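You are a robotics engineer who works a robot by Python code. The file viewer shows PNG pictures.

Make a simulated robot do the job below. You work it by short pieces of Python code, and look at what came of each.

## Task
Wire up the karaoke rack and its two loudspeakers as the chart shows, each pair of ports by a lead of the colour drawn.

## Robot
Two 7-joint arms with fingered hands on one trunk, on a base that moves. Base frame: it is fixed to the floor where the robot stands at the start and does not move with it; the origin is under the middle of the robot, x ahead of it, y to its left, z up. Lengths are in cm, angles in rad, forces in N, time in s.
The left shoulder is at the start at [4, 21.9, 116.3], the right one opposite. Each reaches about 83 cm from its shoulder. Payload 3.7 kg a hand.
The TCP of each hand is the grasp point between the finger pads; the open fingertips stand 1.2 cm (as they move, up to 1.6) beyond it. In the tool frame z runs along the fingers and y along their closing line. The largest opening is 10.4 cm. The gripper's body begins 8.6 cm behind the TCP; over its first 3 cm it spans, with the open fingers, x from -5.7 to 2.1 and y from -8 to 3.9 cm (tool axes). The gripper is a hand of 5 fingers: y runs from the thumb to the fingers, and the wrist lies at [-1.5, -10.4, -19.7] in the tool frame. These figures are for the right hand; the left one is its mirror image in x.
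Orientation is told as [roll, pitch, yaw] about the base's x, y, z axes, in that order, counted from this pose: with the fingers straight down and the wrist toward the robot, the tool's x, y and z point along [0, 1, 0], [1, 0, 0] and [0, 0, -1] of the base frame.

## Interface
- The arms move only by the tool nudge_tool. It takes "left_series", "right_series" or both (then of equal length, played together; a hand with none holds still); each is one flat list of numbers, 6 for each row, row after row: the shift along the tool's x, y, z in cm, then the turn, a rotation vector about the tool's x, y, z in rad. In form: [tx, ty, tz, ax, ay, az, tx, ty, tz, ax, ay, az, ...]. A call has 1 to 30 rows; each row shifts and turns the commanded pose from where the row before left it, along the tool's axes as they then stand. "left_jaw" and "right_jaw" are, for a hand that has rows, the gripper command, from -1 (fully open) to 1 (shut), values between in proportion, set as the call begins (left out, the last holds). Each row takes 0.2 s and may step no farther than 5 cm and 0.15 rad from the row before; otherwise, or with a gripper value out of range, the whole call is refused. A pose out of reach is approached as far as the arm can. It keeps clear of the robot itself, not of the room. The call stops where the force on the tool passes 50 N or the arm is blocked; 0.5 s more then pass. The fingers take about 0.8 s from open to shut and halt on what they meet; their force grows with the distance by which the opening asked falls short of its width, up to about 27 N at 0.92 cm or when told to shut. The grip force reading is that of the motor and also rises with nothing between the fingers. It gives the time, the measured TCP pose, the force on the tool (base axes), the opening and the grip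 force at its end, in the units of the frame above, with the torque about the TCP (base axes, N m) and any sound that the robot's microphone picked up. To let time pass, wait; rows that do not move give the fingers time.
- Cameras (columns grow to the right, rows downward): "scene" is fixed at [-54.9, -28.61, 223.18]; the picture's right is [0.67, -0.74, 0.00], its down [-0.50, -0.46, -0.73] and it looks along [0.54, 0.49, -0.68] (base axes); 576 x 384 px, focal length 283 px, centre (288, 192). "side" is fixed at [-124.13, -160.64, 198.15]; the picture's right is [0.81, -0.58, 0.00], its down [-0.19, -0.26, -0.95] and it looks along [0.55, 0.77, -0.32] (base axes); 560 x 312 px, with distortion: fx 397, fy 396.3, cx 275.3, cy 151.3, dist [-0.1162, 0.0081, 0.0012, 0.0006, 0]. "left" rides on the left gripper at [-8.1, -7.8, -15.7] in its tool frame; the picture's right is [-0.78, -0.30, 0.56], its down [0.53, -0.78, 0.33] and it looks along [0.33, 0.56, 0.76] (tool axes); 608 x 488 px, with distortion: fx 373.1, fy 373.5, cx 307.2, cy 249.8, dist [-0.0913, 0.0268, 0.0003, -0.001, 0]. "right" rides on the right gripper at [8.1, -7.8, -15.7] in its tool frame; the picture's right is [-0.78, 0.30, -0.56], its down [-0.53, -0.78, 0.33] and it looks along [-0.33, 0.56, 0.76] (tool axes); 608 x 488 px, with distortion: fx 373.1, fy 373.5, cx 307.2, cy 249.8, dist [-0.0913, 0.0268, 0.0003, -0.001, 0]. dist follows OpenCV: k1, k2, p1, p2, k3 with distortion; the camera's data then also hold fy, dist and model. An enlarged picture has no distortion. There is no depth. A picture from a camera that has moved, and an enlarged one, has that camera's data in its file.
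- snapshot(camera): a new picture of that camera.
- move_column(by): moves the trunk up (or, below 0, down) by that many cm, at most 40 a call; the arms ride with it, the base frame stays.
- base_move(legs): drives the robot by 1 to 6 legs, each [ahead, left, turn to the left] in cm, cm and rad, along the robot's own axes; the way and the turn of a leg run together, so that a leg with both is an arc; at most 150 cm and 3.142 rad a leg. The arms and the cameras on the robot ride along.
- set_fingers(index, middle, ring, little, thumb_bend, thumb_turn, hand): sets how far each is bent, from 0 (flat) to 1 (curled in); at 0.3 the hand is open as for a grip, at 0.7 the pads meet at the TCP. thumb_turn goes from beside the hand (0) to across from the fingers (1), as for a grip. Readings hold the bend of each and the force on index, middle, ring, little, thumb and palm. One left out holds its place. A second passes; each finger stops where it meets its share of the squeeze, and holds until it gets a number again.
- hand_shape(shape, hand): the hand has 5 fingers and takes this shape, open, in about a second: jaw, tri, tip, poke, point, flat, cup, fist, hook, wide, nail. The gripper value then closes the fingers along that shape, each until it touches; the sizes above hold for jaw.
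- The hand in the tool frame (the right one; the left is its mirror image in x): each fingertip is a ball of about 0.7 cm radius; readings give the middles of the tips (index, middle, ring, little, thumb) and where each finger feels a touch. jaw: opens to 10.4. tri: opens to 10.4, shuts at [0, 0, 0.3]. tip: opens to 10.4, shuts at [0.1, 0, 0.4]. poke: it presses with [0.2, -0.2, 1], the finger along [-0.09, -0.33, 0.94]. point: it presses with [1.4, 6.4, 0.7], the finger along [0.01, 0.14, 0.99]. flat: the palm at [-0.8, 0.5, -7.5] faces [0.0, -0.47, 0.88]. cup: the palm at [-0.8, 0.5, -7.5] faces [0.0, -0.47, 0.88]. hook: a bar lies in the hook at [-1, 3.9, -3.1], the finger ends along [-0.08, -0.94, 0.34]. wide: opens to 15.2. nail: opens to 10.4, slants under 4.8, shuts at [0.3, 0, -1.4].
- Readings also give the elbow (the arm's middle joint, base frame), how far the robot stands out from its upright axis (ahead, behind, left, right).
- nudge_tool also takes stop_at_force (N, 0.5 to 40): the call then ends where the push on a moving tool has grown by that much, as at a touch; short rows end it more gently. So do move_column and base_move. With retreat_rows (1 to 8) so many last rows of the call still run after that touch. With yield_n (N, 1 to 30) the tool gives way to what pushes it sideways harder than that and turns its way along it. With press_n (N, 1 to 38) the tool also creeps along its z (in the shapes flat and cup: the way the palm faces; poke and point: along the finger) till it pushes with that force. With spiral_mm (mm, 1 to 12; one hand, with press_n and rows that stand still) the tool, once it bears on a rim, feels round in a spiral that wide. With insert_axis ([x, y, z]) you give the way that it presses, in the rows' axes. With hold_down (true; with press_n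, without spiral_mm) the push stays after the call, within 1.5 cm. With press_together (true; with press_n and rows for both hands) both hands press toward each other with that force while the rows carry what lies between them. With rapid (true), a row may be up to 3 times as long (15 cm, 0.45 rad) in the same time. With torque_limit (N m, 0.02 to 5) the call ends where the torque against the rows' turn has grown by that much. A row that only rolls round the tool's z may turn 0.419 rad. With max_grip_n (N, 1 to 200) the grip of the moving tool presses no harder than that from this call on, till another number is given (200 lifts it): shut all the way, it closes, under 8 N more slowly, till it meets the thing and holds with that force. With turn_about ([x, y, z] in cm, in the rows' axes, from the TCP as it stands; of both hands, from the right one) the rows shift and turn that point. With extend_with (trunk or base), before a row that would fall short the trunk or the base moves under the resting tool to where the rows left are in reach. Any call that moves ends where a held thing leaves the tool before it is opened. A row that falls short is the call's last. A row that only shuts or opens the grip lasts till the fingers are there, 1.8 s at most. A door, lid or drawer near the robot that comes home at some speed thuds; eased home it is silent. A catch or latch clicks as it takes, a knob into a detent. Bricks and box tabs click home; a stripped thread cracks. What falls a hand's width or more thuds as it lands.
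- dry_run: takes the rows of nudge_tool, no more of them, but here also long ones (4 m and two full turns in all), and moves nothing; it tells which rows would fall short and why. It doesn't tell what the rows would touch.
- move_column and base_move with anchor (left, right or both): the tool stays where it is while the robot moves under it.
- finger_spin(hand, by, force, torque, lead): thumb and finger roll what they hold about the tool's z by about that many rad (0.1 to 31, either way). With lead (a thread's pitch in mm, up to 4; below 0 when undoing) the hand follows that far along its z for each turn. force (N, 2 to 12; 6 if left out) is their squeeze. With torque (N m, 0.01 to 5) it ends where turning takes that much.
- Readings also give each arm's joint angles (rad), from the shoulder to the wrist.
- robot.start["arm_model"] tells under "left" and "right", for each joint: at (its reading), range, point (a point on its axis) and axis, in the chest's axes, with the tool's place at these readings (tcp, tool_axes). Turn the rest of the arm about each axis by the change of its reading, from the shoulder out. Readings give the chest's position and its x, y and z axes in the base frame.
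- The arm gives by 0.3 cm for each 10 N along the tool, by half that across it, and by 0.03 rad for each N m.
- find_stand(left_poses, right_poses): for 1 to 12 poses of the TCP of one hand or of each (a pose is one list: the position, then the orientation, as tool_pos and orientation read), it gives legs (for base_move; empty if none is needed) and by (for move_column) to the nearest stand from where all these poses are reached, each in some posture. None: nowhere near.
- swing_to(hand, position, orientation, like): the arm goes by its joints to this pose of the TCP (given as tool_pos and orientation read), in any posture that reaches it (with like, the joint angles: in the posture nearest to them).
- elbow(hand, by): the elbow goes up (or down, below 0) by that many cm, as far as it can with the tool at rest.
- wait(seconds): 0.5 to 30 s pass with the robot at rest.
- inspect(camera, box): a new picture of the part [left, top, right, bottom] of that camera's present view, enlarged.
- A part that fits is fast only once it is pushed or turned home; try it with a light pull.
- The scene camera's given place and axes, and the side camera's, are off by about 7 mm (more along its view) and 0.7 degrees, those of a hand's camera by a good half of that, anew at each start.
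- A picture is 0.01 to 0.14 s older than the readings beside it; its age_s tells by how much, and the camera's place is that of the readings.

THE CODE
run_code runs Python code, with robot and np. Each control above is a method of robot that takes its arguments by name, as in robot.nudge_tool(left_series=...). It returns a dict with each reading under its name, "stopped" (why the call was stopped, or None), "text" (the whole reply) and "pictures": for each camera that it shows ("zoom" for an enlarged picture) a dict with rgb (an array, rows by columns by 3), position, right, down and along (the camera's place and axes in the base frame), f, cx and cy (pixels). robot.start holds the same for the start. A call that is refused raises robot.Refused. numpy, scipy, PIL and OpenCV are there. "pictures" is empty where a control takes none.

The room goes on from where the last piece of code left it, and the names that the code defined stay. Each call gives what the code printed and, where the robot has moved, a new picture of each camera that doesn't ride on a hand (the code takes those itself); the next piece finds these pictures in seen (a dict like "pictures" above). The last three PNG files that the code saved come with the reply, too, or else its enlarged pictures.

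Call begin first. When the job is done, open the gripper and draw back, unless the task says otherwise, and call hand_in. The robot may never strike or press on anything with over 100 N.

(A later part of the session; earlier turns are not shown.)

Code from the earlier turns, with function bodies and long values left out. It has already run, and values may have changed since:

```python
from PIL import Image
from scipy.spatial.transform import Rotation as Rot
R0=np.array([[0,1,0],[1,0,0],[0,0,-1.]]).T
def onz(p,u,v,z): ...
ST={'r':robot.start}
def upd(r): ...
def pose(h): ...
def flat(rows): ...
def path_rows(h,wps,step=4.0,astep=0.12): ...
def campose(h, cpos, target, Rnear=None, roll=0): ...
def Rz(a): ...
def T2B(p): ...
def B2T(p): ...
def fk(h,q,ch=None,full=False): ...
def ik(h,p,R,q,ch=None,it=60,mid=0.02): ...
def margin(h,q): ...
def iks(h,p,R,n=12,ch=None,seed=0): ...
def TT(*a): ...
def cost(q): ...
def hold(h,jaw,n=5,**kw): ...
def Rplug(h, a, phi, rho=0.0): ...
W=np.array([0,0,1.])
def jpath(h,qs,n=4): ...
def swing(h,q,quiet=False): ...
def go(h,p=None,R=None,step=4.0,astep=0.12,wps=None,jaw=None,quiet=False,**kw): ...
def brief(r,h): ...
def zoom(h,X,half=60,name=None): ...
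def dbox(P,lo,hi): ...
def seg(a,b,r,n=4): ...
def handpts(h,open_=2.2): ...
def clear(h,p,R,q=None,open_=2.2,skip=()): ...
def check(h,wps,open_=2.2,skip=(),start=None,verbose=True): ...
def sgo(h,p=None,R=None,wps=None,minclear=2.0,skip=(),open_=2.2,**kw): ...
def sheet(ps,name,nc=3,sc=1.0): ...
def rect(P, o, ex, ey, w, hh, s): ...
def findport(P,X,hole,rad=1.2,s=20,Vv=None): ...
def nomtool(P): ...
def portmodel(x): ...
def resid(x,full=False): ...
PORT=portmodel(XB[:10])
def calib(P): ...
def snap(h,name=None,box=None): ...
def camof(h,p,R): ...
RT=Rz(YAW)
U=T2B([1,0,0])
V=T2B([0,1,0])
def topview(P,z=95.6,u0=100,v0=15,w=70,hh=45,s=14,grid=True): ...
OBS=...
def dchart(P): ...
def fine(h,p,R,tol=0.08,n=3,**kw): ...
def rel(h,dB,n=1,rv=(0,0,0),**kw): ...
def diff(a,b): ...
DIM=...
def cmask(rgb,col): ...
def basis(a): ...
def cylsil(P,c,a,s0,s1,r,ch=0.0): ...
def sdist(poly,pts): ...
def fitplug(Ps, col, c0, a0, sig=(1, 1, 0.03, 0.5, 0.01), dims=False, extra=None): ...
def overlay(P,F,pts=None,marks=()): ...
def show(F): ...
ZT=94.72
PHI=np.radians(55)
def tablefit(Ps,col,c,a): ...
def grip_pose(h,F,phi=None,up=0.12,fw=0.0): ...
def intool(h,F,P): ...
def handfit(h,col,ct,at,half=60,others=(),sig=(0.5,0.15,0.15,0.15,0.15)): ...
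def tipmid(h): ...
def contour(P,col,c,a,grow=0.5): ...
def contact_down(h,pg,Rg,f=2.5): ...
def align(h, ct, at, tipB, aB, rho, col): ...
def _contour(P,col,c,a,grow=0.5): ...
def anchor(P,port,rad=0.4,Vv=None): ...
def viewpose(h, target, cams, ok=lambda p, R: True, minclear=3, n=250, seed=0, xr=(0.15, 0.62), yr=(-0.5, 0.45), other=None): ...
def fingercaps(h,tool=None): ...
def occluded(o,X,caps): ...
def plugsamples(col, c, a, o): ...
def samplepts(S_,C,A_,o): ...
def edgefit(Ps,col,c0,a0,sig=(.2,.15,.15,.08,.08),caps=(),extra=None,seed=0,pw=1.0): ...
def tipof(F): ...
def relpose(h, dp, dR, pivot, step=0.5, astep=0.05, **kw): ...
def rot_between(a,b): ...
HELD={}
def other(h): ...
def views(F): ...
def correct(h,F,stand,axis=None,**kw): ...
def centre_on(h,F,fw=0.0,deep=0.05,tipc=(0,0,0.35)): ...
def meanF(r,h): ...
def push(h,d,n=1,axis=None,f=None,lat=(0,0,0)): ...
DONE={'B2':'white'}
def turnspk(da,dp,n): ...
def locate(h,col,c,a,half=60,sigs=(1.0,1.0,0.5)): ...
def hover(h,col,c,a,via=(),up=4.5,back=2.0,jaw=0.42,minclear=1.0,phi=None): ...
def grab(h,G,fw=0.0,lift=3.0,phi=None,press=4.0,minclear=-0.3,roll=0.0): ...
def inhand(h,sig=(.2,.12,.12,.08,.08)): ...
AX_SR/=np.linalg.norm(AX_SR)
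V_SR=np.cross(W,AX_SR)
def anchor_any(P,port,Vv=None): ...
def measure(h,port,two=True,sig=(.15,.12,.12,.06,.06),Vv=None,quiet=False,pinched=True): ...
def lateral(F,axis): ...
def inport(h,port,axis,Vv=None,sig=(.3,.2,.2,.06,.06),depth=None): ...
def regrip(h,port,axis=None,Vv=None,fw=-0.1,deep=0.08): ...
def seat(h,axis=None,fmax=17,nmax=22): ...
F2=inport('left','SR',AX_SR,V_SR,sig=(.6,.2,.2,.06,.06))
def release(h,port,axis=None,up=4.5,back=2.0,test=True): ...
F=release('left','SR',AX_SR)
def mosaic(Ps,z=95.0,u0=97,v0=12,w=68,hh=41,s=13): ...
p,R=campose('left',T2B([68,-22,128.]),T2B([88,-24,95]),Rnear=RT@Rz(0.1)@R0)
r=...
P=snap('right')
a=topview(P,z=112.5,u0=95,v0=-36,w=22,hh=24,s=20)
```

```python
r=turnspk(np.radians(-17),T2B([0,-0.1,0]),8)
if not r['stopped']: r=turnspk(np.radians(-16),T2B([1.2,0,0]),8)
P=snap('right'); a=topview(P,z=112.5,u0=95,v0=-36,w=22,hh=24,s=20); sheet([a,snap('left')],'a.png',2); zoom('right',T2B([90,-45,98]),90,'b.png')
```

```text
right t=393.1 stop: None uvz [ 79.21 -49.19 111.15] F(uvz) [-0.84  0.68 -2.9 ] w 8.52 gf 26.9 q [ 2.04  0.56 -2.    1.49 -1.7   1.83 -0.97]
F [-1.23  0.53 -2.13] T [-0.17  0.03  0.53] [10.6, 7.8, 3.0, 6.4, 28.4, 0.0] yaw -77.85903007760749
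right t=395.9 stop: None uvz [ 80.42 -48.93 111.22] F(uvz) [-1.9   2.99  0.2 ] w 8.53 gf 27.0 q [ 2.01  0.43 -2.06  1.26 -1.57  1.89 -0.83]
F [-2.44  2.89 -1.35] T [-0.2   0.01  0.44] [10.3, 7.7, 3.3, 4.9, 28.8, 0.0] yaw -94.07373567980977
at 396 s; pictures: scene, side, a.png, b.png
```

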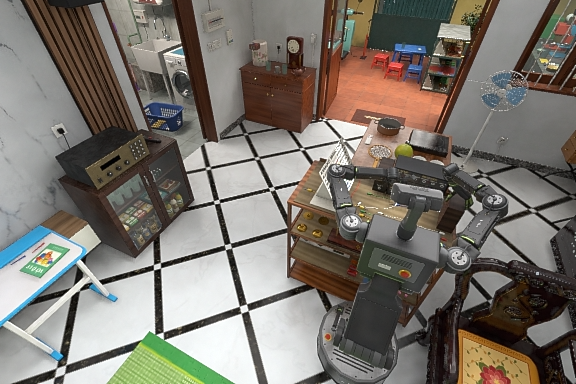

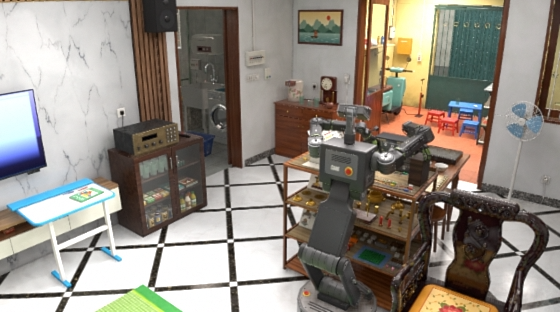

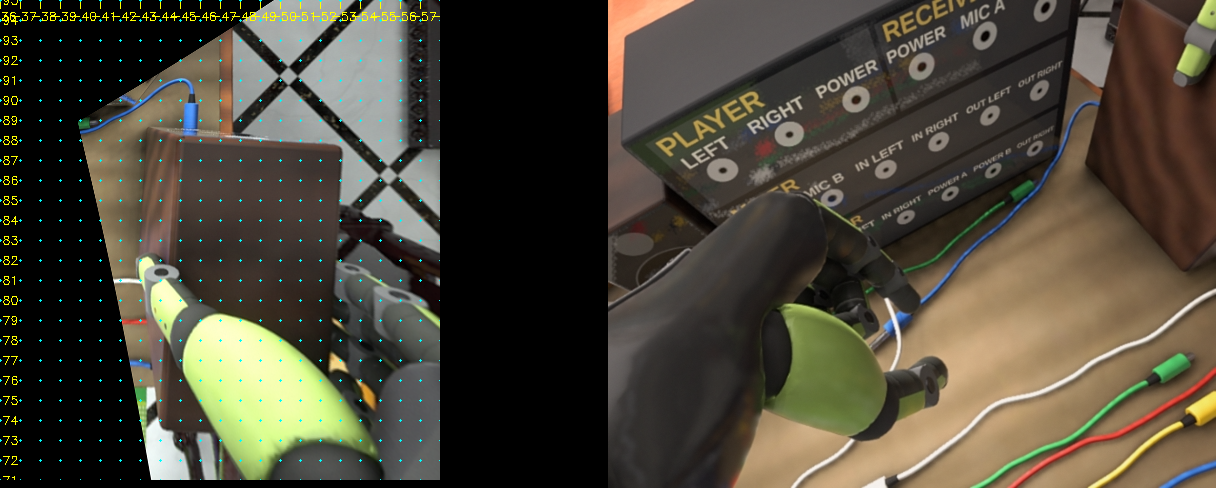

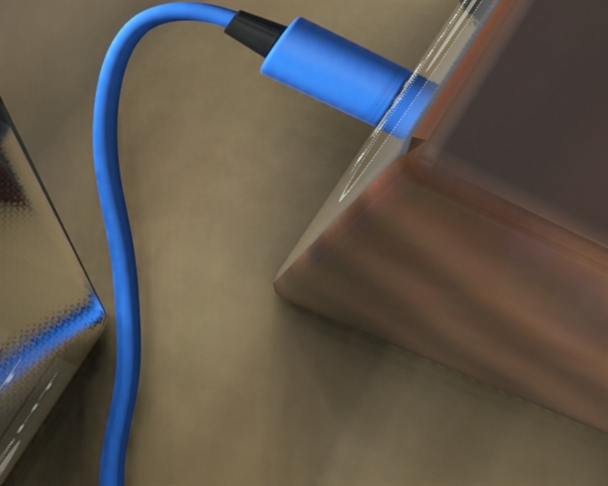

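```python
r=hold('right',-1,n=5); r=go('right',pose('right')[0]+W*6,None,step=2,quiet=True)
P=snap('right'); a=topview(P,z=112.5,u0=95,v0=-36,w=22,hh=24,s=20)
OBS['spkR']=([72.7,-53.0,ZT],[88.3,-44.2,112.6])
r=upd(robot.hand_shape(shape='tip',hand='right')); r=hold('right',0.42,n=3)
def lookdown(h,c,tg,yaw=0.0,via=()):
    p,R=campose(h,T2B(c),T2B(tg),Rnear=RT@Rz(yaw)@R0); sgo(h,wps=list(via)+[(p,R)],quiet=True); upd(robot.wait(seconds=0.5)); return snap(h)
PLv=lookdown('left',[62,0,136.],[76,12,95],0.1)
PRv=lookdown('right',[66,-34,134.],[78,-44,95],-0.2,via=[(T2B([74,-48,122]),RT@Rz(-0.8)@R0)])
sheet(mosaic([PRv,PLv]),'a.png',1); Image.fromarray(a).save('b.png')
```

```text
at 415 s; pictures: scene, side, a.png, b.png
```

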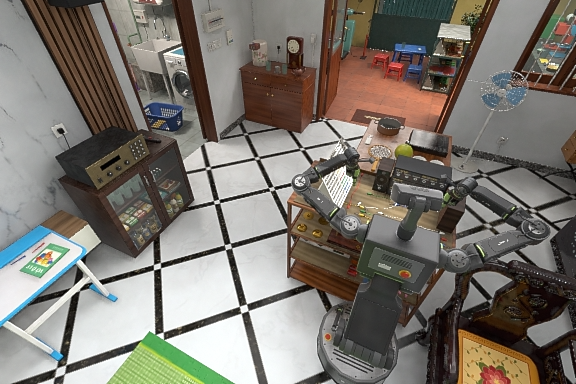

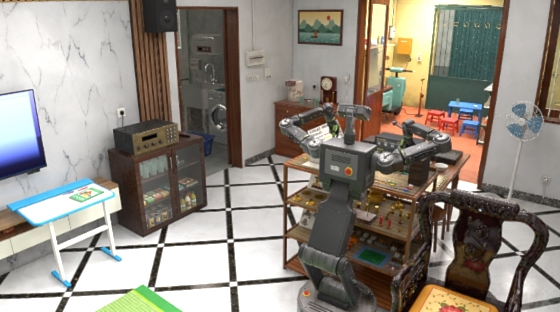

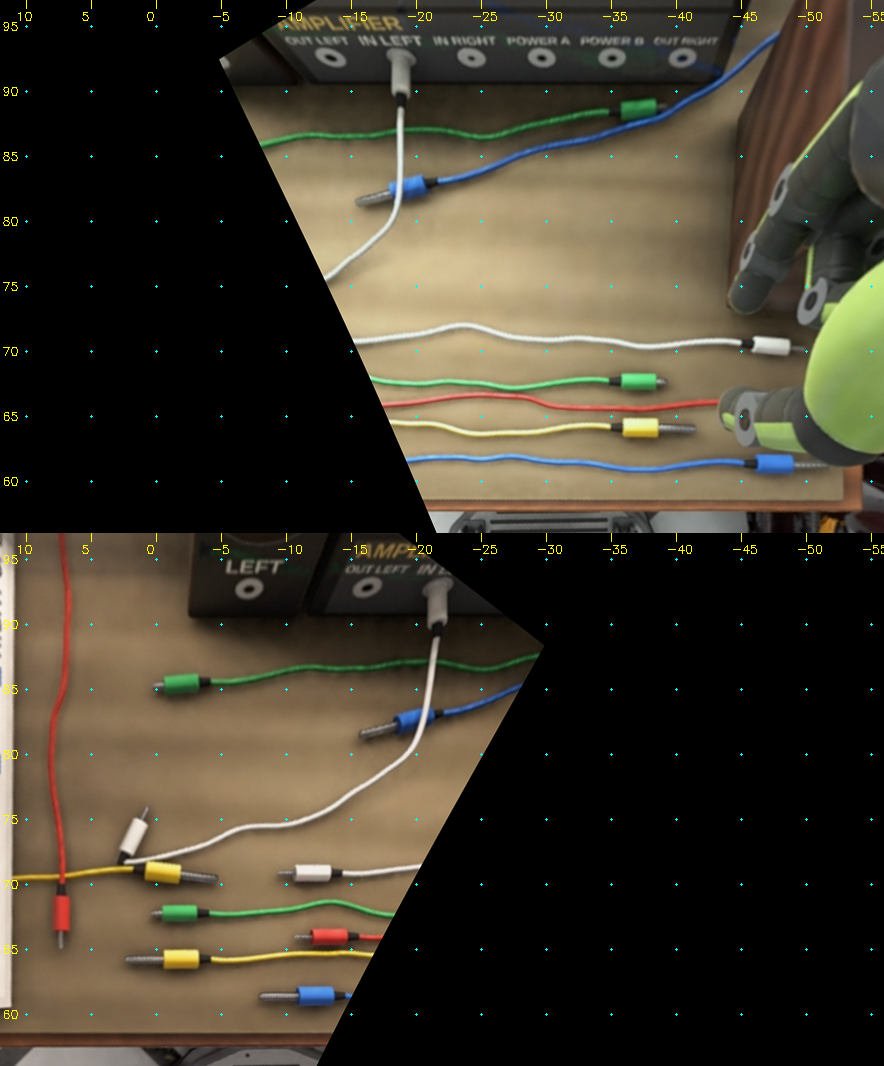

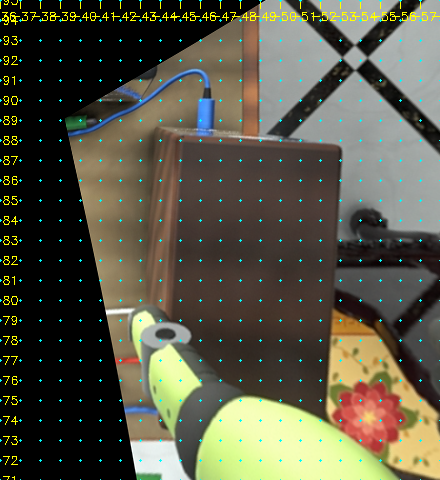

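```python
def tip_pose(h,X,R,fi=0):
    tp=np.array(ST['r'][h+'_fingertips'])[fi]; return np.asarray(X)-R@tp
Rh=Rot.from_rotvec(V*np.radians(6)).as_matrix()@Rplug('right',V,np.radians(78))
print('index lower by',(Rh@(np.array(ST['r']['right_fingertips'])[4]-np.array(ST['r']['right_fingertips'])[0]))[2])
h0=tip_pose('right',T2B([85.0,-24.3,ZT+0.6]),Rh); h1=tip_pose('right',T2B([76.5,-29.5,ZT+0.6]),Rh)
c=check('right',[(h0+W*10,Rh),(h0,Rh),(h1,Rh)],skip=('tips','table'))
```

```text
index lower by 0.4947470359887979
check right clear (2.3, 'rack', 'hand', 5) margin 0.56 err 0.00 q [ 1.52  0.66 -1.72  1.9  -2.19  1.11 -1.63]
at 415 s; pictures: none, as the robot has not moved
```

```python
sgo('right',wps=[(h0+W*10,Rh),(h0+W*2,Rh)],minclear=1,quiet=True); fine('right',h0+W*2,Rh)
rows=path_rows('right',[(h0-W*0.3,Rh)],0.3); r=upd(robot.nudge_tool(right_series=flat(rows),stop_at_force=2.5)); brief(r,'right'); print(r['right_finger forces'],h0[2])
r=rel('right',W*0.1); i0=snap('right')
r=rel('right',h1-h0,12,stop_at_force=6); brief(r,'right'); i1=snap('right')
r=rel('right',W*5,4); upd(robot.wait(seconds=0.5)); P=snap('right')
sheet([i0,i1,P],'a.png',3,0.7)
```

```text
right t=421.7 stop: stopped in row 8 (right hand): the force on the tool changed by as much as was asked; the commanded pose now lies on the row's line, as far along as the tool got uvz [ 82.91 -24.42  95.83] F(uvz) [-0.24  0.91  0.6 ] w 2.88 gf 0.1 q [ 1.71  0.34 -2.    1.46 -1.91  0.85 -1.71]
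   | stopped in row 8 (right hand): the force on the tool changed by as much as was asked; the commanded pose now lies on the row's line, as far along as the tool got
[0.9, 0.0, 0.0, 0.0, 0.0, 0.0] 95.85235066954223
right t=426.6 stop: None uvz [ 74.38 -29.56  96.08] F(uvz) [-0.49 -0.58 -0.7 ] w 2.99 gf 0.0 q [ 1.77  0.6  -2.04  1.91 -2.12  0.93 -1.48]
at 428 s; pictures: scene, side, a.png
```

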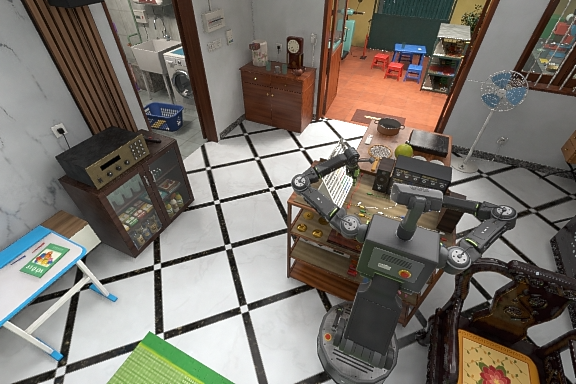

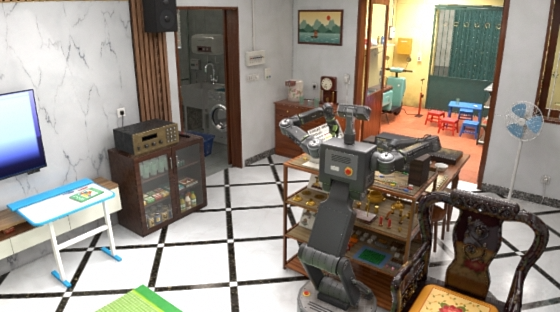

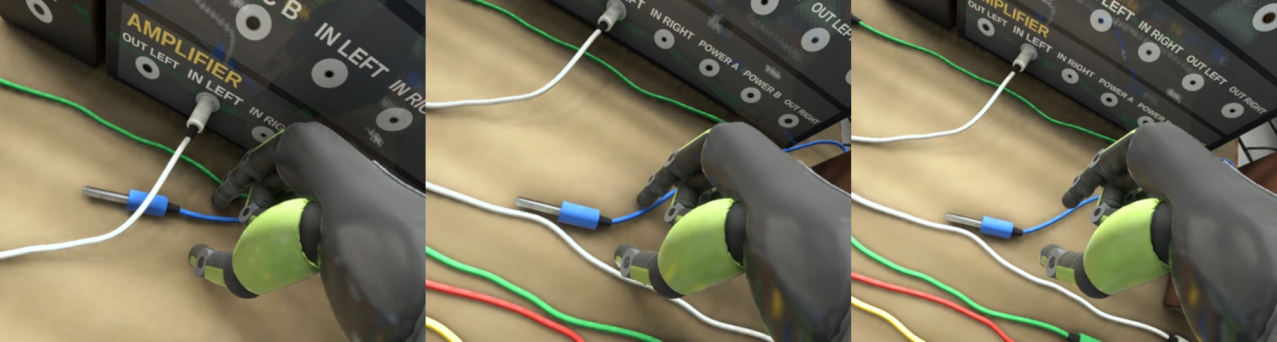

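```python
im=topview(P,z=95.3,u0=82,v0=-17,w=20,hh=15,s=30)
c=onz(P,(996-851)/0.7,227/0.7,95.42); t_=onz(P,(948-851)/0.7,216/0.7,95.42); print(B2T(c),B2T(t_))
G=hover('right','blue',c,t_-c)
sheet([im,overlay(G['Z'],G)],'a.png',2)
```

```text
[ 73.34 -25.44  95.42] [ 72.46 -21.54  95.42]
blue c [ 73.38 -25.54  95.41] yaw 102.5 pitch -0.5 r 0.700 L 2.600 [(0.47, 95)]
at 430 s; pictures: scene, side, a.png
```

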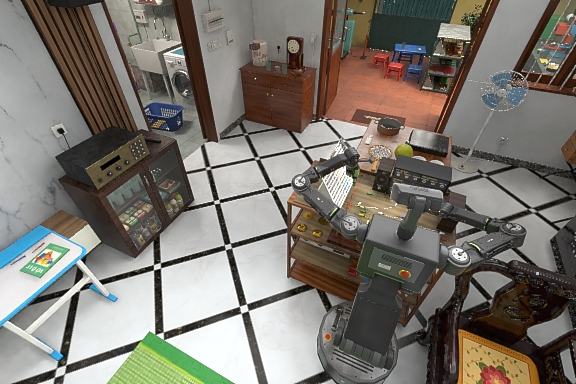

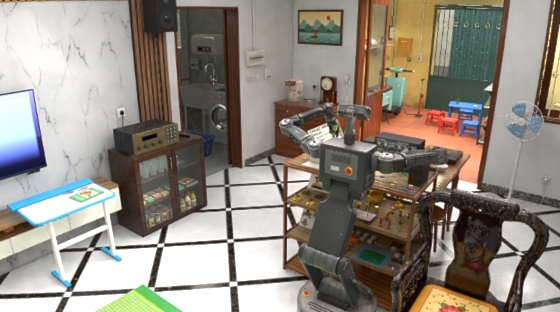

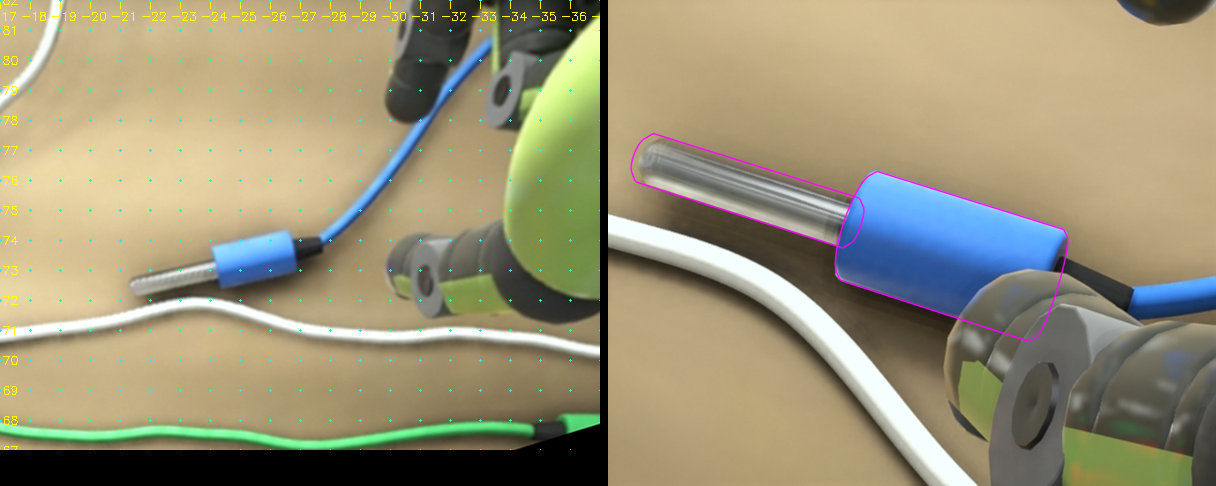

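```python
def grab(h,G,fw=0.0,lift=3.0,phi=None,press=4.0,minclear=-0.3,roll=0.0,side=0.0,jaw=None,liftback=0.5):
    col=G['col']; pg,Rg,a=grip_pose(h,G,phi,fw=fw)
    s=1 if h=='right' else -1
    Rg=Rot.from_rotvec(a*np.radians(s*(0.3+roll))).as_matrix()@Rg
    sgo(h,pg+W*1.6+Rg[:,1]*side,Rg,minclear=minclear,skip=('tips',),quiet=True,step=1.5,jaw=jaw); upd(robot.wait(seconds=0.6))
    Z=zoom(h,G['c']+a*0.5,62); G2=edgefit([Z],col,G['c'],G['a'],sig=(.12,.12,.03,.04,.03),caps=fingercaps(h,Z['tool']))
    p,R=Z['tool']; d=G2['c']+a*fw-(p+R@np.array([0,-0.03-side,0.35])); d[2]=0
    rows=[list(R.T@(d-W*0.4))+[0,0,0]]+[list(R.T@(-W*0.25))+[0,0,0]]*7
    r=upd(robot.nudge_tool(**{h+'_series':flat(rows)},stop_at_force=press))
    print('  down:',bool(r['stopped']),'z-pg %.2f'%(r[h+'_tool_pos'][2]-pg[2]),'F',B2T(r[h+'_wrist_force']),r[h+'_finger forces'])
    if r[h+'_tool_pos'][2]-pg[2]>0.25: raise RuntimeError('touched early')
    p,R=pose(h); ct,at=R.T@(G2['c']-p),R.T@G2['a']
    r=hold(h,1,n=3,max_grip_n=5); r=hold(h,1,n=2,max_grip_n=12); print('  closed',r[h+'_finger forces'],r[h+'_gripper_width'])
    r=rel(h,W*lift-a*liftback,int(lift/0.6)+1); 
    if r['stopped']: print(r['stopped'])
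    r=upd(robot.wait(seconds=0.5)); tp=np.array(r[h+'_fingertips']); ct[1]=(tp[0,1]+tp[4,1])/2+0.05; HELD[h]=(col,ct,at)
    return inhand(h)
OBS['spkR']=([81,-53.0,ZT],[88.3,-44.6,112.6]); OBS['spkR2']=([72.7,-52.6,ZT],[81,-44.0,112.6])
F=grab('right',G,jaw=0.53,side=0.25,lift=3.5); Image.fromarray(overlay(F['Z'],F)).save('a.png')
def plan(h,port,rho,via=(),axis=None,stand=1.5,verbose=True,pre=(3,2)):
    axis=U if axis is None else axis
    col,ct,at=HELD[h]; p1,R1=align(h,ct,at,PORT[port]-axis*stand,axis,np.radians(rho),col); p2=p1+axis*(stand+DIM[col]['pl'])
    wps=list(via)+[(p1-axis*pre[0]+W*pre[1],R1),(p1,R1)]
    c=check(h,wps+[(p2,R1)],open_=1.3,skip=('tips',),verbose=verbose); return wps,c
for rho in (0,10,20):
    wps,c=plan('right','B6',rho,via=[(T2B([76,-31,101]),Rplug('right',U+V,PHI,0.05))])
```

```text
down: True z-pg 0.11 F [-0.14 -0.79  1.2 ] [0.1, 0.0, 0.0, 0.1, 0.0, 0.0]
  closed [11.0, 0.1, 0.1, 0.0, 11.9, 0.1] 0.34
  held 10.1 9.9 ct [-0.32 -0.14  0.64] at [ 0.8  -0.06  0.6 ] [(0.48, 78)] tips [0.13, 0.73, 0.51] [0.03, -1.1, 0.25]
check right clear (-0.1, 'spkR2', 'hand', 5) margin 0.29 err 0.00 q [ 1.69  0.25 -2.08  1.29 -2.12  1.56 -0.12]
check right clear (-1.2, 'spkR2', 'hand', 8) margin 0.29 err 0.00 q [ 1.68  0.35 -1.99  1.36 -2.1   1.47 -0.11]
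check right clear (-2.4, 'spkR2', 'hand', 8) margin 0.29 err 0.00 q [ 1.65  0.46 -1.89  1.41 -2.08  1.39 -0.11]
at 439 s; pictures: scene, side, a.png
```

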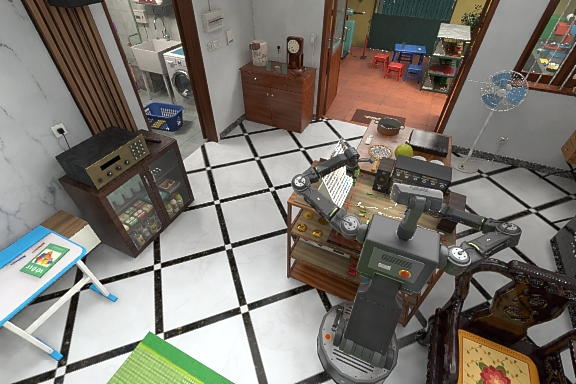

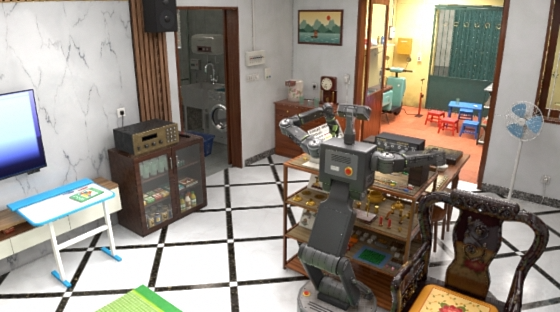

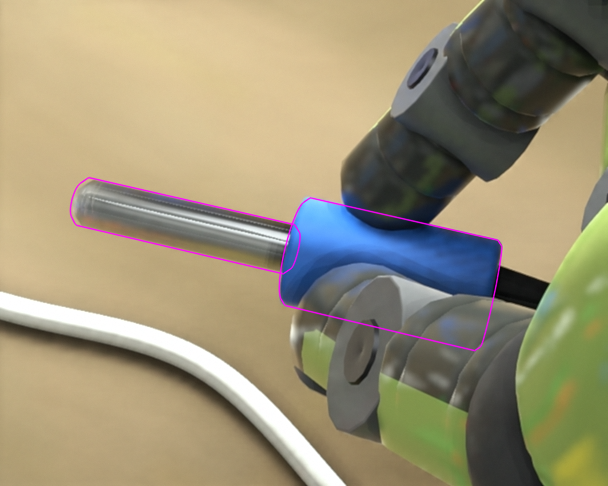

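```python
def place(h,cT,aT,via=(),jaw=0.45,minclear=-0.3):
    col,ct,at=HELD[h]; a=T2B([aT[0],aT[1],0]); a/=np.linalg.norm(a); c=T2B([cT[0],cT[1],ZT+DIM[col]['r']]); D=DIM[col]
    p1,R1=align(h,ct,at,c+a*(D['L']/2+D['pl']),a,0,col)
    sgo(h,wps=list(via)+[(p1+W*2,R1),(p1+W*0.5,R1)],minclear=minclear,skip=('tips',),open_=1.3,step=1.5,astep=0.07,quiet=True)
    r=rel(h,-W*0.8,4,stop_at_force=2.0); r=hold(h,jaw,n=3); r=rel(h,W*3.5-a*1.5,3); upd(robot.wait(seconds=0.5))
    return locate(h,col,c,a)
G=place('right',[77,-30],[0.6,1]); i0=overlay(G['Z'],G)
F=grab('right',G,lift=3.5); sheet([i0,overlay(F['Z'],F)],'a.png',2,0.8)
for rho in (-14,-7):
    wps,c=plan('right','B6',rho,via=[(T2B([78,-33,101]),Rplug('right',U+V*0.5,PHI,-0.05))])
```

```text
right t=439.9 stop: stopped in row 4 (right hand): the held thing left the tool; the commanded pose is now the measured one uvz [ 74.3  -26.72  99.12] F(uvz) [0.18 0.26 0.6 ] w 0.0 gf 8.7 q [ 1.55  0.81 -1.81  1.97 -2.3   0.63 -1.45]
   | stopped in row 4 (right hand): the held thing left the tool; the commanded pose is now the measured one
Traceback (most recent call last):
  File "code87", line 8, in <module>
    G=place('right',[77,-30],[0.6,1]); i0=overlay(G['Z'],G)
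  File "code87", line 5, in place
    sgo(h,wps=list(via)+[(p1+W*2,R1),(p1+W*0.5,R1)],minclear=minclear,skip=('tips',),open_=1.3,step=1.5,astep=0.07,quiet=True)
    ~~~^^^^^^^^^^^^^^^^^^^^^^^^^^^^^^^^^^^^^^^^^^^^^^^^^^^^^^^^^^^^^^^^^^^^^^^^^^^^^^^^^^^^^^^^^^^^^^^^^^^^^^^^^^^^^^^^^^^^^^^
  File "code32", line 52, in sgo
    if r['stopped'] or r['short']: raise RuntimeError('stopped')
                                   ^^^^^^^^^^^^^^^^^^^^^^^^^^^^^
RuntimeError: stopped
at 440 s; pictures: scene, side
```

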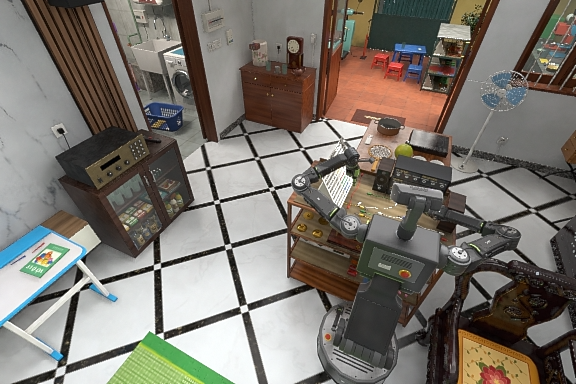

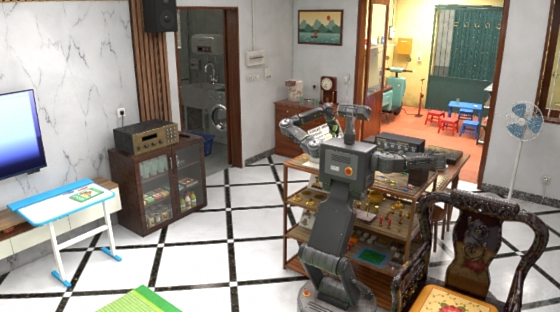

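```python
r=hold('right',0.45,n=3,max_grip_n=200); r=rel('right',W*2.5-V*2,2); upd(robot.wait(seconds=0.5)); P=snap('right')
sheet([topview(P,z=95.3,u0=82,v0=-17,w=20,hh=15,s=30),P],'a.png',2)
```

```text
at 443 s; pictures: scene, side, a.png
```

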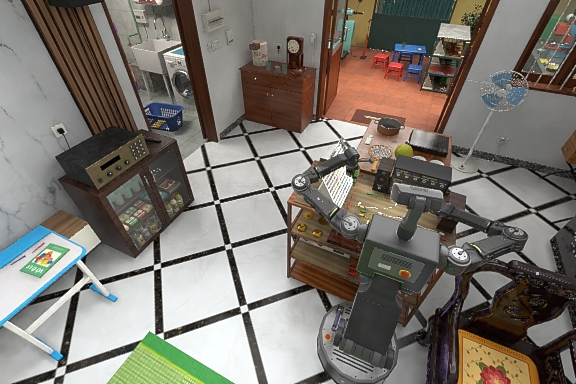

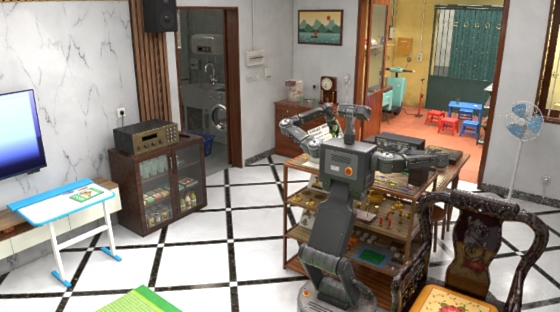

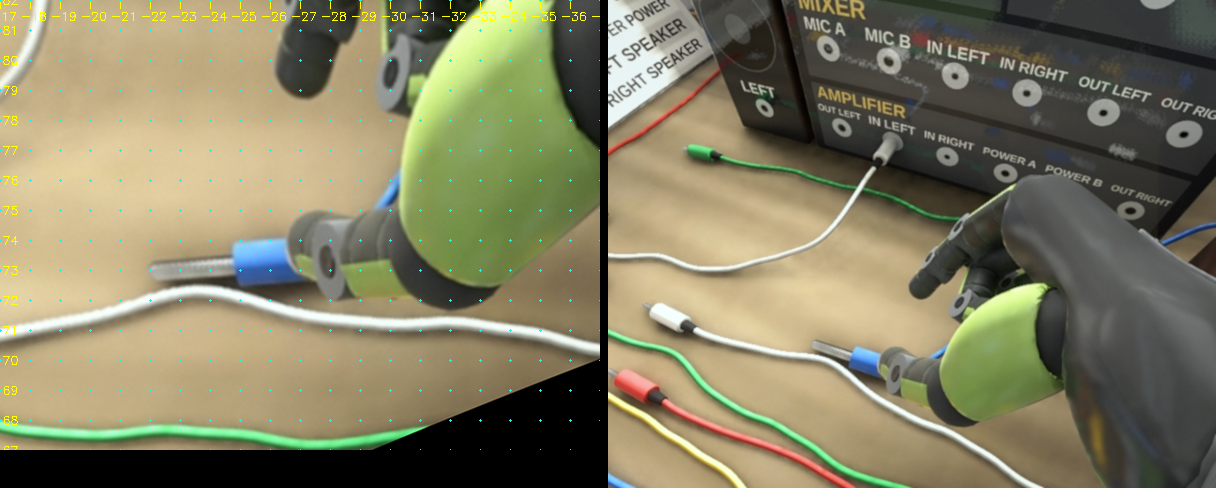

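```python
def pinch(h,G,fw=0.0,phi=None,press=4.0,minclear=-0.3,roll=0.0,side=0.0,jaw=None,early=0.05,g=6):
    col=G['col']; pg,Rg,a=grip_pose(h,G,phi,fw=fw)
    s=1 if h=='right' else -1
    Rg=Rot.from_rotvec(a*np.radians(s*(0.3+roll))).as_matrix()@Rg
    sgo(h,pg+W*1.6+Rg[:,1]*side,Rg,minclear=minclear,skip=('tips',),quiet=True,step=1.5,jaw=jaw); upd(robot.wait(seconds=0.6))
    Z=zoom(h,G['c']+a*0.5,62); G2=edgefit([Z],col,G['c'],G['a'],sig=(.12,.12,.03,.04,.03),caps=fingercaps(h,Z['tool']))
    p,R=Z['tool']; d=G2['c']+a*fw-(p+R@np.array([0,-0.03-side,0.35])); d[2]=0
    rows=[list(R.T@(d-W*0.4))+[0,0,0]]+[list(R.T@(-W*0.25))+[0,0,0]]*7
    r=upd(robot.nudge_tool(**{h+'_series':flat(rows)},stop_at_force=press))
    r=rel(h,-W*0.1); r=upd(robot.wait(seconds=0.5))
    dz=r[h+'_tool_pos'][2]-(ZT+0.6+0.12-0.35*R[2,2]); print('  down: dz %.2f'%dz,'F',B2T(meanF(r,h)).round(1),r[h+'_finger forces'])
    if dz>early+0.1: raise RuntimeError('touched early')
    p,R=pose(h); ct,at=R.T@(G2['c']-p),R.T@G2['a']
    r=hold(h,1,n=4,max_grip_n=g); print('  closed',r[h+'_finger forces'],r[h+'_gripper_width'])
    tp=np.array(r[h+'_fingertips']); ct[1]=(tp[0,1]+tp[4,1])/2+0.05; HELD[h]=(col,ct,at); return a
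def offset(h):
    col,ct,at=HELD[h]; tp=np.array(ST['r'][h+'_fingertips']); m=(tp[0]+tp[4])/2; s=1 if h=='right' else -1
    dn=np.array([-s*at[2],0,abs(at[0])]); dn/=np.linalg.norm(dn); return float((ct-m)@dn),float((ct-m)@at)
def grab(h,G,lift=3.0,liftback=0.5,**kw):
    a=pinch(h,G,**kw); r=rel(h,W*lift-a*liftback,int(lift/0.6)+1)
    if r['stopped']: print(r['stopped'])
    upd(robot.wait(seconds=0.5)); F=inhand(h); print('  offset down/ahead %.2f %.2f'%offset(h)); return F
G=hover('right','blue',T2B([73.3,-26.1,0]),T2B([-0.07,1,0]))
a=pinch('right',G,jaw=0.55,side=0.3,early=0.4,g=4)
r=rel('right',T2B([3.8,-2.0,0.15]),8); r=hold('right',0.45,n=3); r=rel('right',W*3.5-a*1.5,3); upd(robot.wait(seconds=0.5))
G=locate('right','blue',G['c']+T2B([3.6,-2,0]),G['a'],half=70); Image.fromarray(overlay(G['Z'],G)).save('a.png')
```

```text
blue c [ 73.18 -26.39  95.4 ] yaw 94.4 pitch -0.5 r 0.700 L 2.600 [(0.47, 95)]
  down: dz 0.01 F [ 0.1 -1.5  4.4] [0.0, 0.0, 0.0, 0.0, 0.0, 0.1]
  closed [5.6, 0.1, 0.1, 0.0, 5.5, 0.0] 0.33
blue c [ 76.49 -28.    95.4 ] yaw 31.5 pitch 0.6 r 0.700 L 2.600 [(0.34, 89)]
at 456 s; pictures: scene, side, a.png
```

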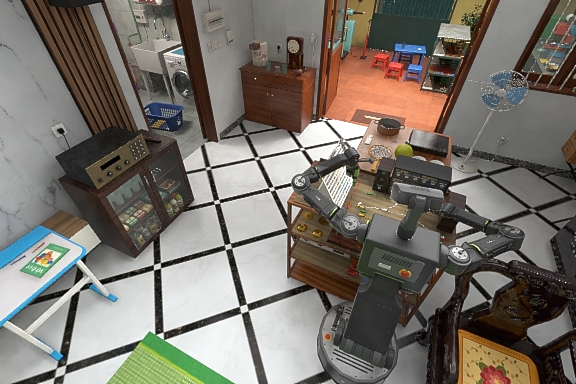

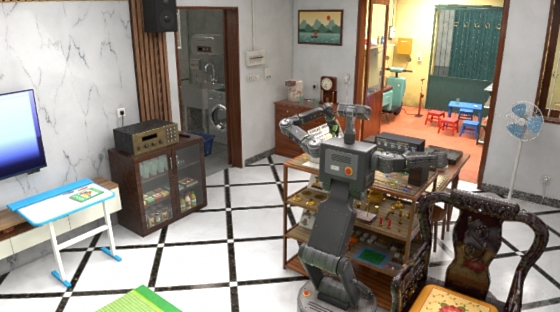

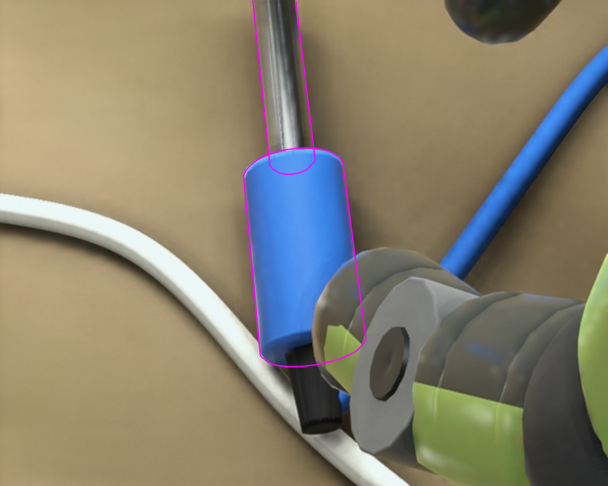

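```python
r=rel('right',W*4-V*3,3); upd(robot.wait(seconds=0.5)); P=snap('right')
sheet([topview(P,z=95.1,u0=88,v0=-17,w=20,hh=20,s=25),P],'a.png',2)
```

```text
at 457 s; pictures: scene, side, a.png
```

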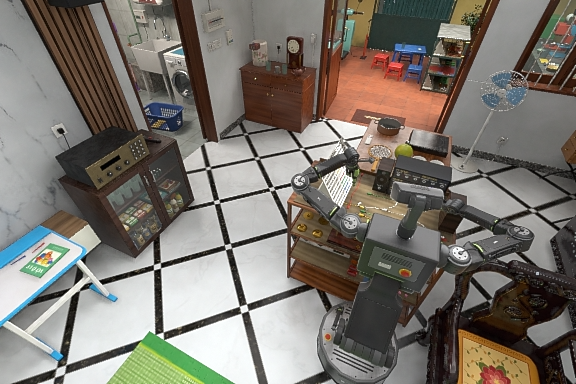

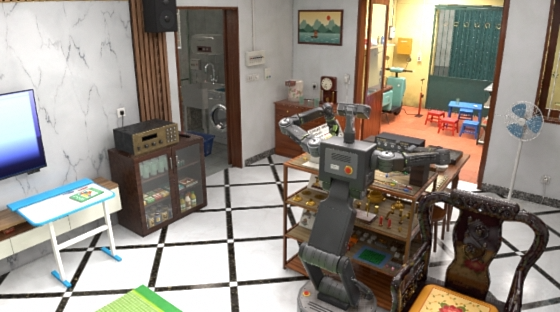

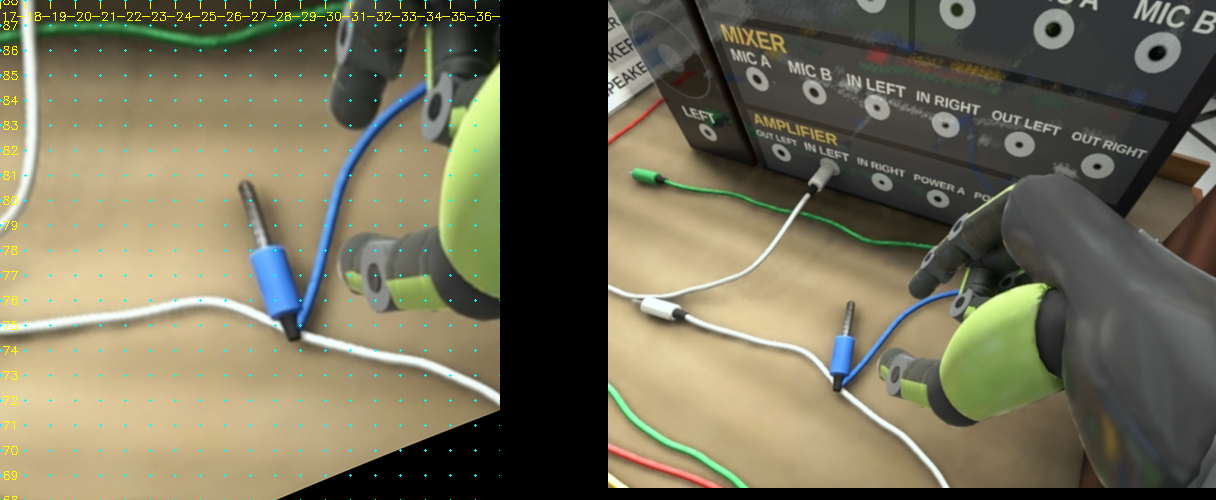

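```python
def pinch(h,G,fw=0.0,phi=None,press=4.0,minclear=-0.3,roll=0.0,side=0.0,jaw=None,early=0.05,g=6,slide=None):
    col=G['col']; pg,Rg,a=grip_pose(h,G,phi,fw=fw)
    s=1 if h=='right' else -1
    Rg=Rot.from_rotvec(a*np.radians(s*(0.3+roll))).as_matrix()@Rg
    off=np.zeros(3) if slide is None else a*slide[0]+Rg[:,1]*slide[1]
    sgo(h,pg+W*1.6+Rg[:,1]*side+off,Rg,minclear=minclear,skip=('tips',),quiet=True,step=1.5,jaw=jaw); upd(robot.wait(seconds=0.6))
    Z=zoom(h,G['c']+a*0.5,62); G2=edgefit([Z],col,G['c'],G['a'],sig=(.12,.12,.03,.04,.03),caps=fingercaps(h,Z['tool']))
    p,R=Z['tool']; d=G2['c']+a*fw+off-(p+R@np.array([0,-0.03-side,0.35])); d[2]=0
    rows=[list(R.T@(d-W*0.4))+[0,0,0]]+[list(R.T@(-W*0.25))+[0,0,0]]*7
    r=upd(robot.nudge_tool(**{h+'_series':flat(rows)},stop_at_force=press))
    if slide is not None:
        r=rel(h,W*0.12); r=rel(h,-off,int(np.linalg.norm(off)/0.4)+1); upd(robot.wait(seconds=0.5))
        Z=zoom(h,G['c']+a*0.5,62); G2=edgefit([Z],col,G2['c'],G2['a'],sig=(.25,.25,.03,.12,.03),caps=fingercaps(h,Z['tool'])); show(G2)
        p,R=Z['tool']; d=G2['c']+a*fw-(p+R@np.array([0,-0.03-side,0.35])); d[2]=0; r=rel(h,d,2)
        r=rel(h,-W*0.75,3,stop_at_force=press)
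    r=rel(h,-W*0.1); r=upd(robot.wait(seconds=0.5))
    dz=r[h+'_tool_pos'][2]-(ZT+0.6+0.12-0.35*R[2,2]); print('  down: dz %.2f'%dz,'F',B2T(meanF(r,h)).round(1),'T(tool)',R.T@np.array(r[h+'_torque']),r[h+'_finger forces'],r.get(h+'_touch'))
    if dz>early+0.1: raise RuntimeError('touched early')
    p,R=pose(h); ct,at=R.T@(G2['c']-p),R.T@G2['a']
    r=hold(h,1,n=4,max_grip_n=g); print('  closed',r[h+'_finger forces'],r[h+'_gripper_width'])
    tp=np.array(r[h+'_fingertips']); ct[1]=(tp[0,1]+tp[4,1])/2+0.05; HELD[h]=(col,ct,at); return a
G=hover('right','blue',T2B([76.8,-28,0]),T2B([1,0.4,0]),jaw=0.5); i0=overlay(G['Z'],G)
F=grab('right',G,slide=(2.3,-0.3),lift=2.5); sheet([i0,overlay(F['Z'],F)],'a.png',2,0.8)
```

```text
Traceback (most recent call last):
  File "code91", line 23, in <module>
    G=hover('right','blue',T2B([76.8,-28,0]),T2B([1,0.4,0]),jaw=0.5); i0=overlay(G['Z'],G)
  File "code72", line 13, in hover
    sgo(h,wps=list(via)+[(pg+W*(up+4)-a*back,Rg),(pg+W*up-a*back,Rg)],minclear=minclear,jaw=jaw,max_grip_n=200,quiet=True); upd(robot.wait(seconds=0.5))
    ~~~^^^^^^^^^^^^^^^^^^^^^^^^^^^^^^^^^^^^^^^^^^^^^^^^^^^^^^^^^^^^^^^^^^^^^^^^^^^^^^^^^^^^^^^^^^^^^^^^^^^^^^^^^^^^^^^^^^^
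  File "code32", line 50, in sgo
    if c['clear'][0]<minclear or c['err']>0.5: raise RuntimeError('unsafe path %s %s margin %.2f err %.2f q %s'%(h,c['clear'],c['margin'],c['err'],c['end'][2]))
                                               ^^^^^^^^^^^^^^^^^^^^^^^^^^^^^^^^^^^^^^^^^^^^^^^^^^^^^^^^^^^^^^^^^^^^^^^^^^^^^^^^^^^^^^^^^^^^^^^^^^^^^^^^^^^^^^^^^
RuntimeError: unsafe path right (0.3, 'spkR2', 'hand', 42) margin 0.33 err 0.00 q [ 1.86  0.19 -2.13  1.94 -2.12  1.6   0.11]
at 457 s; pictures: none, as the robot has not moved
```

```python
print(B2T(pose('right')[0]),clear('right',*pose('right')))
G=hover('right','blue',T2B([76.8,-28,0]),T2B([1,0.4,0]),jaw=0.5,via=[(pose('right')[0]+W*3+V*5,None)],minclear=0.3); i0=overlay(G['Z'],G)
F=grab('right',G,slide=(2.3,-0.3),lift=2.5); sheet([i0,overlay(F['Z'],F)],'a.png',2,0.8)
```

```text
[ 77.53 -32.79 103.25] (-1.8, 'spkR2', 'hand', 42)
blue c [ 76.75 -28.36  95.43] yaw 77.7 pitch -0.5 r 0.700 L 2.600 [(0.09, 117)]
blue c [ 76.67 -28.9   95.43] yaw 82.4 pitch -0.4 r 0.700 L 2.600 [(0.09, 117)]
  down: dz 0.01 F [-2.2  1.1  4.1] T(tool) [ 0.1  -0.    0.06] [0.2, 0.0, 0.0, 0.0, 0.1, 0.1] None
  closed [0.2, 0.1, 0.0, 0.0, 0.1, 0.1] 0.16
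  held 0.0 0.0 ct [-0.43 -0.21  0.06] at [ 0.85 -0.07  0.52] [(0.05, 58)] tips [0.19, 0.36, 0.36] [0.01, -0.6, 0.35]
  offset down/ahead 0.03 -0.60
at 476 s; pictures: scene, side, a.png
```

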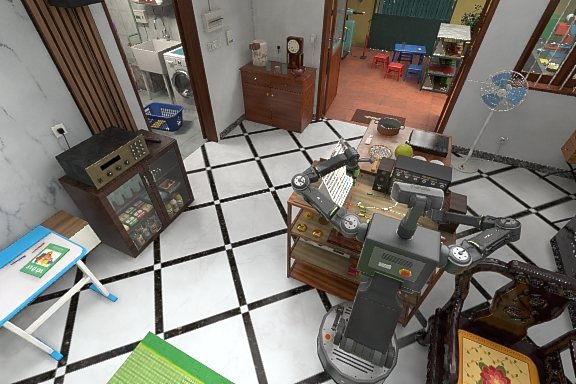

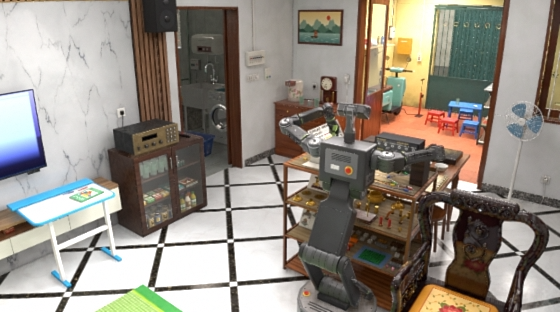

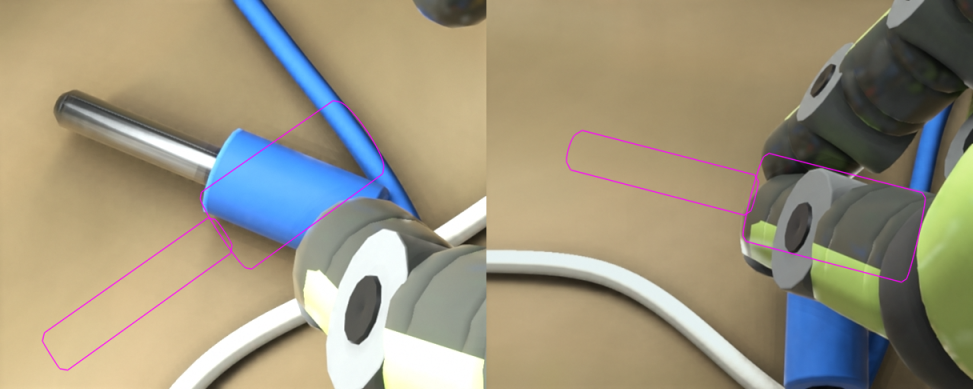

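```python
def locate(h,col,c,a,half=60,sigs=(0.5,0.5,0.2),need=0.3):
    c=np.array(c,float); c[2]=ZT+DIM[col]['r']; a=np.array(a,float); a[2]=0; a/=np.linalg.norm(a)
    Z=zoom(h,c+a*0.5,half); caps=fingercaps(h,Z['tool']); out=[]
    try: F=fitplug([Z],col,c,a,sig=(1,1,0.03,0.5,0.01)); out.append(edgefit([Z],col,F['c'],F['a'],sig=(.1,.1,.03,.05,.03),caps=caps))
    except Exception as e: pass
    for sd in range(3):
        if out and max(o['inl'][0][0] for o in out)>0.4: break
        G=edgefit([Z],col,c,a,sig=(sigs[0],sigs[1],.03,sigs[2],.03),caps=caps,seed=sd); out.append(edgefit([Z],col,G['c'],G['a'],sig=(.1,.1,.03,.05,.03),caps=caps))
    G=max(out,key=lambda o:o['inl'][0][0]); G['Z']=Z; show(G); ST['G']=G
    if G['inl'][0][0]<need:
        Image.fromarray(overlay(Z,G)).save('bad.png'); raise RuntimeError('poor fit')
    return G
print(B2T(pose('right')[0]),clear('right',*pose('right')))
r=hold('right',0.45,n=3,max_grip_n=200); sgo('right',pose('right')[0]+W*7+V*3,None,minclear=-0.5); upd(robot.wait(seconds=0.5)); P=snap('right')
sheet([topview(P,z=95.1,u0=88,v0=-17,w=20,hh=20,s=25),zoom('side',T2B([83,-48,103]),35)],'a.png',2)
```

```text
[ 76.54 -29.62  98.19] (2.4, 'table', 'tip', 0)
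right t=478.4 stop: None uvz [ 76.55 -26.6  105.27] F(uvz) [-0.07 -1.24  0.  ] w 2.68 gf 0.0 q [ 1.88  0.68 -2.01  2.03 -2.34  0.84 -0.94]
at 479 s; pictures: scene, side, a.png
```

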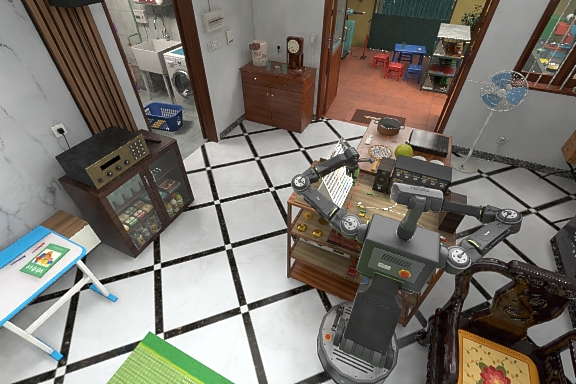

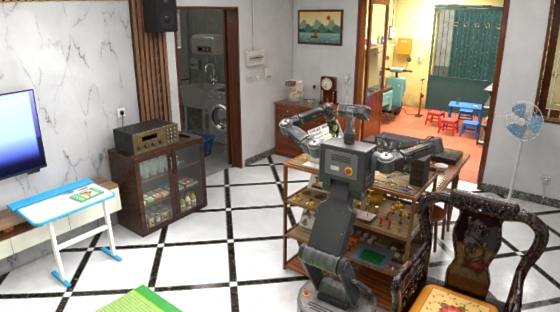

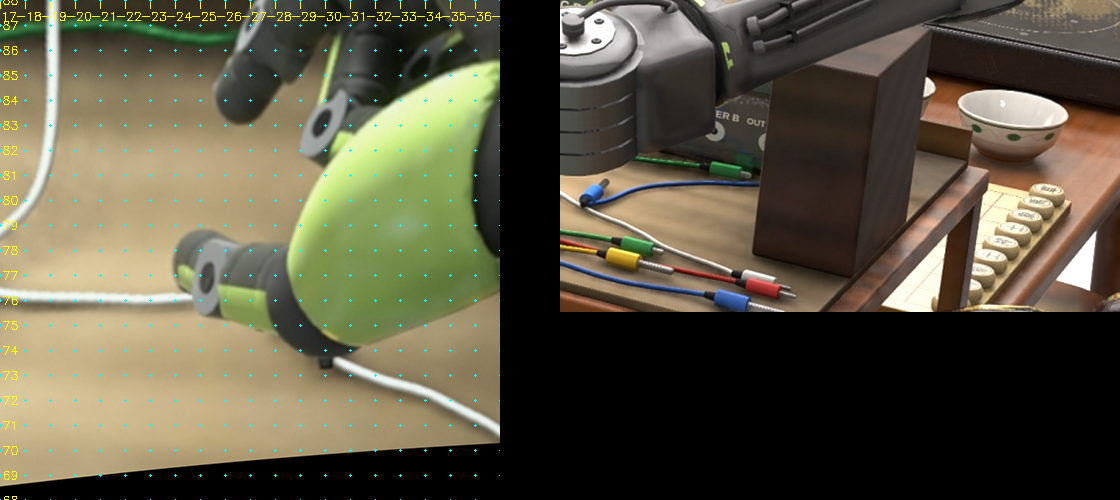

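```python
PRv=lookdown('right',[66,-34,134.],[78,-44,95],-0.2,via=[(pose('right')[0]+W*9,None)])
Z=zoom('right',T2B([76,-29,95]),75)
sheet(mosaic([PRv]),'a.png',1); Image.fromarray(topview(Z,z=95.2,u0=83,v0=-22,w=15,hh=13,s=36)).save('b.png')
```

```text
at 481 s; pictures: scene, side, a.png, b.png
```

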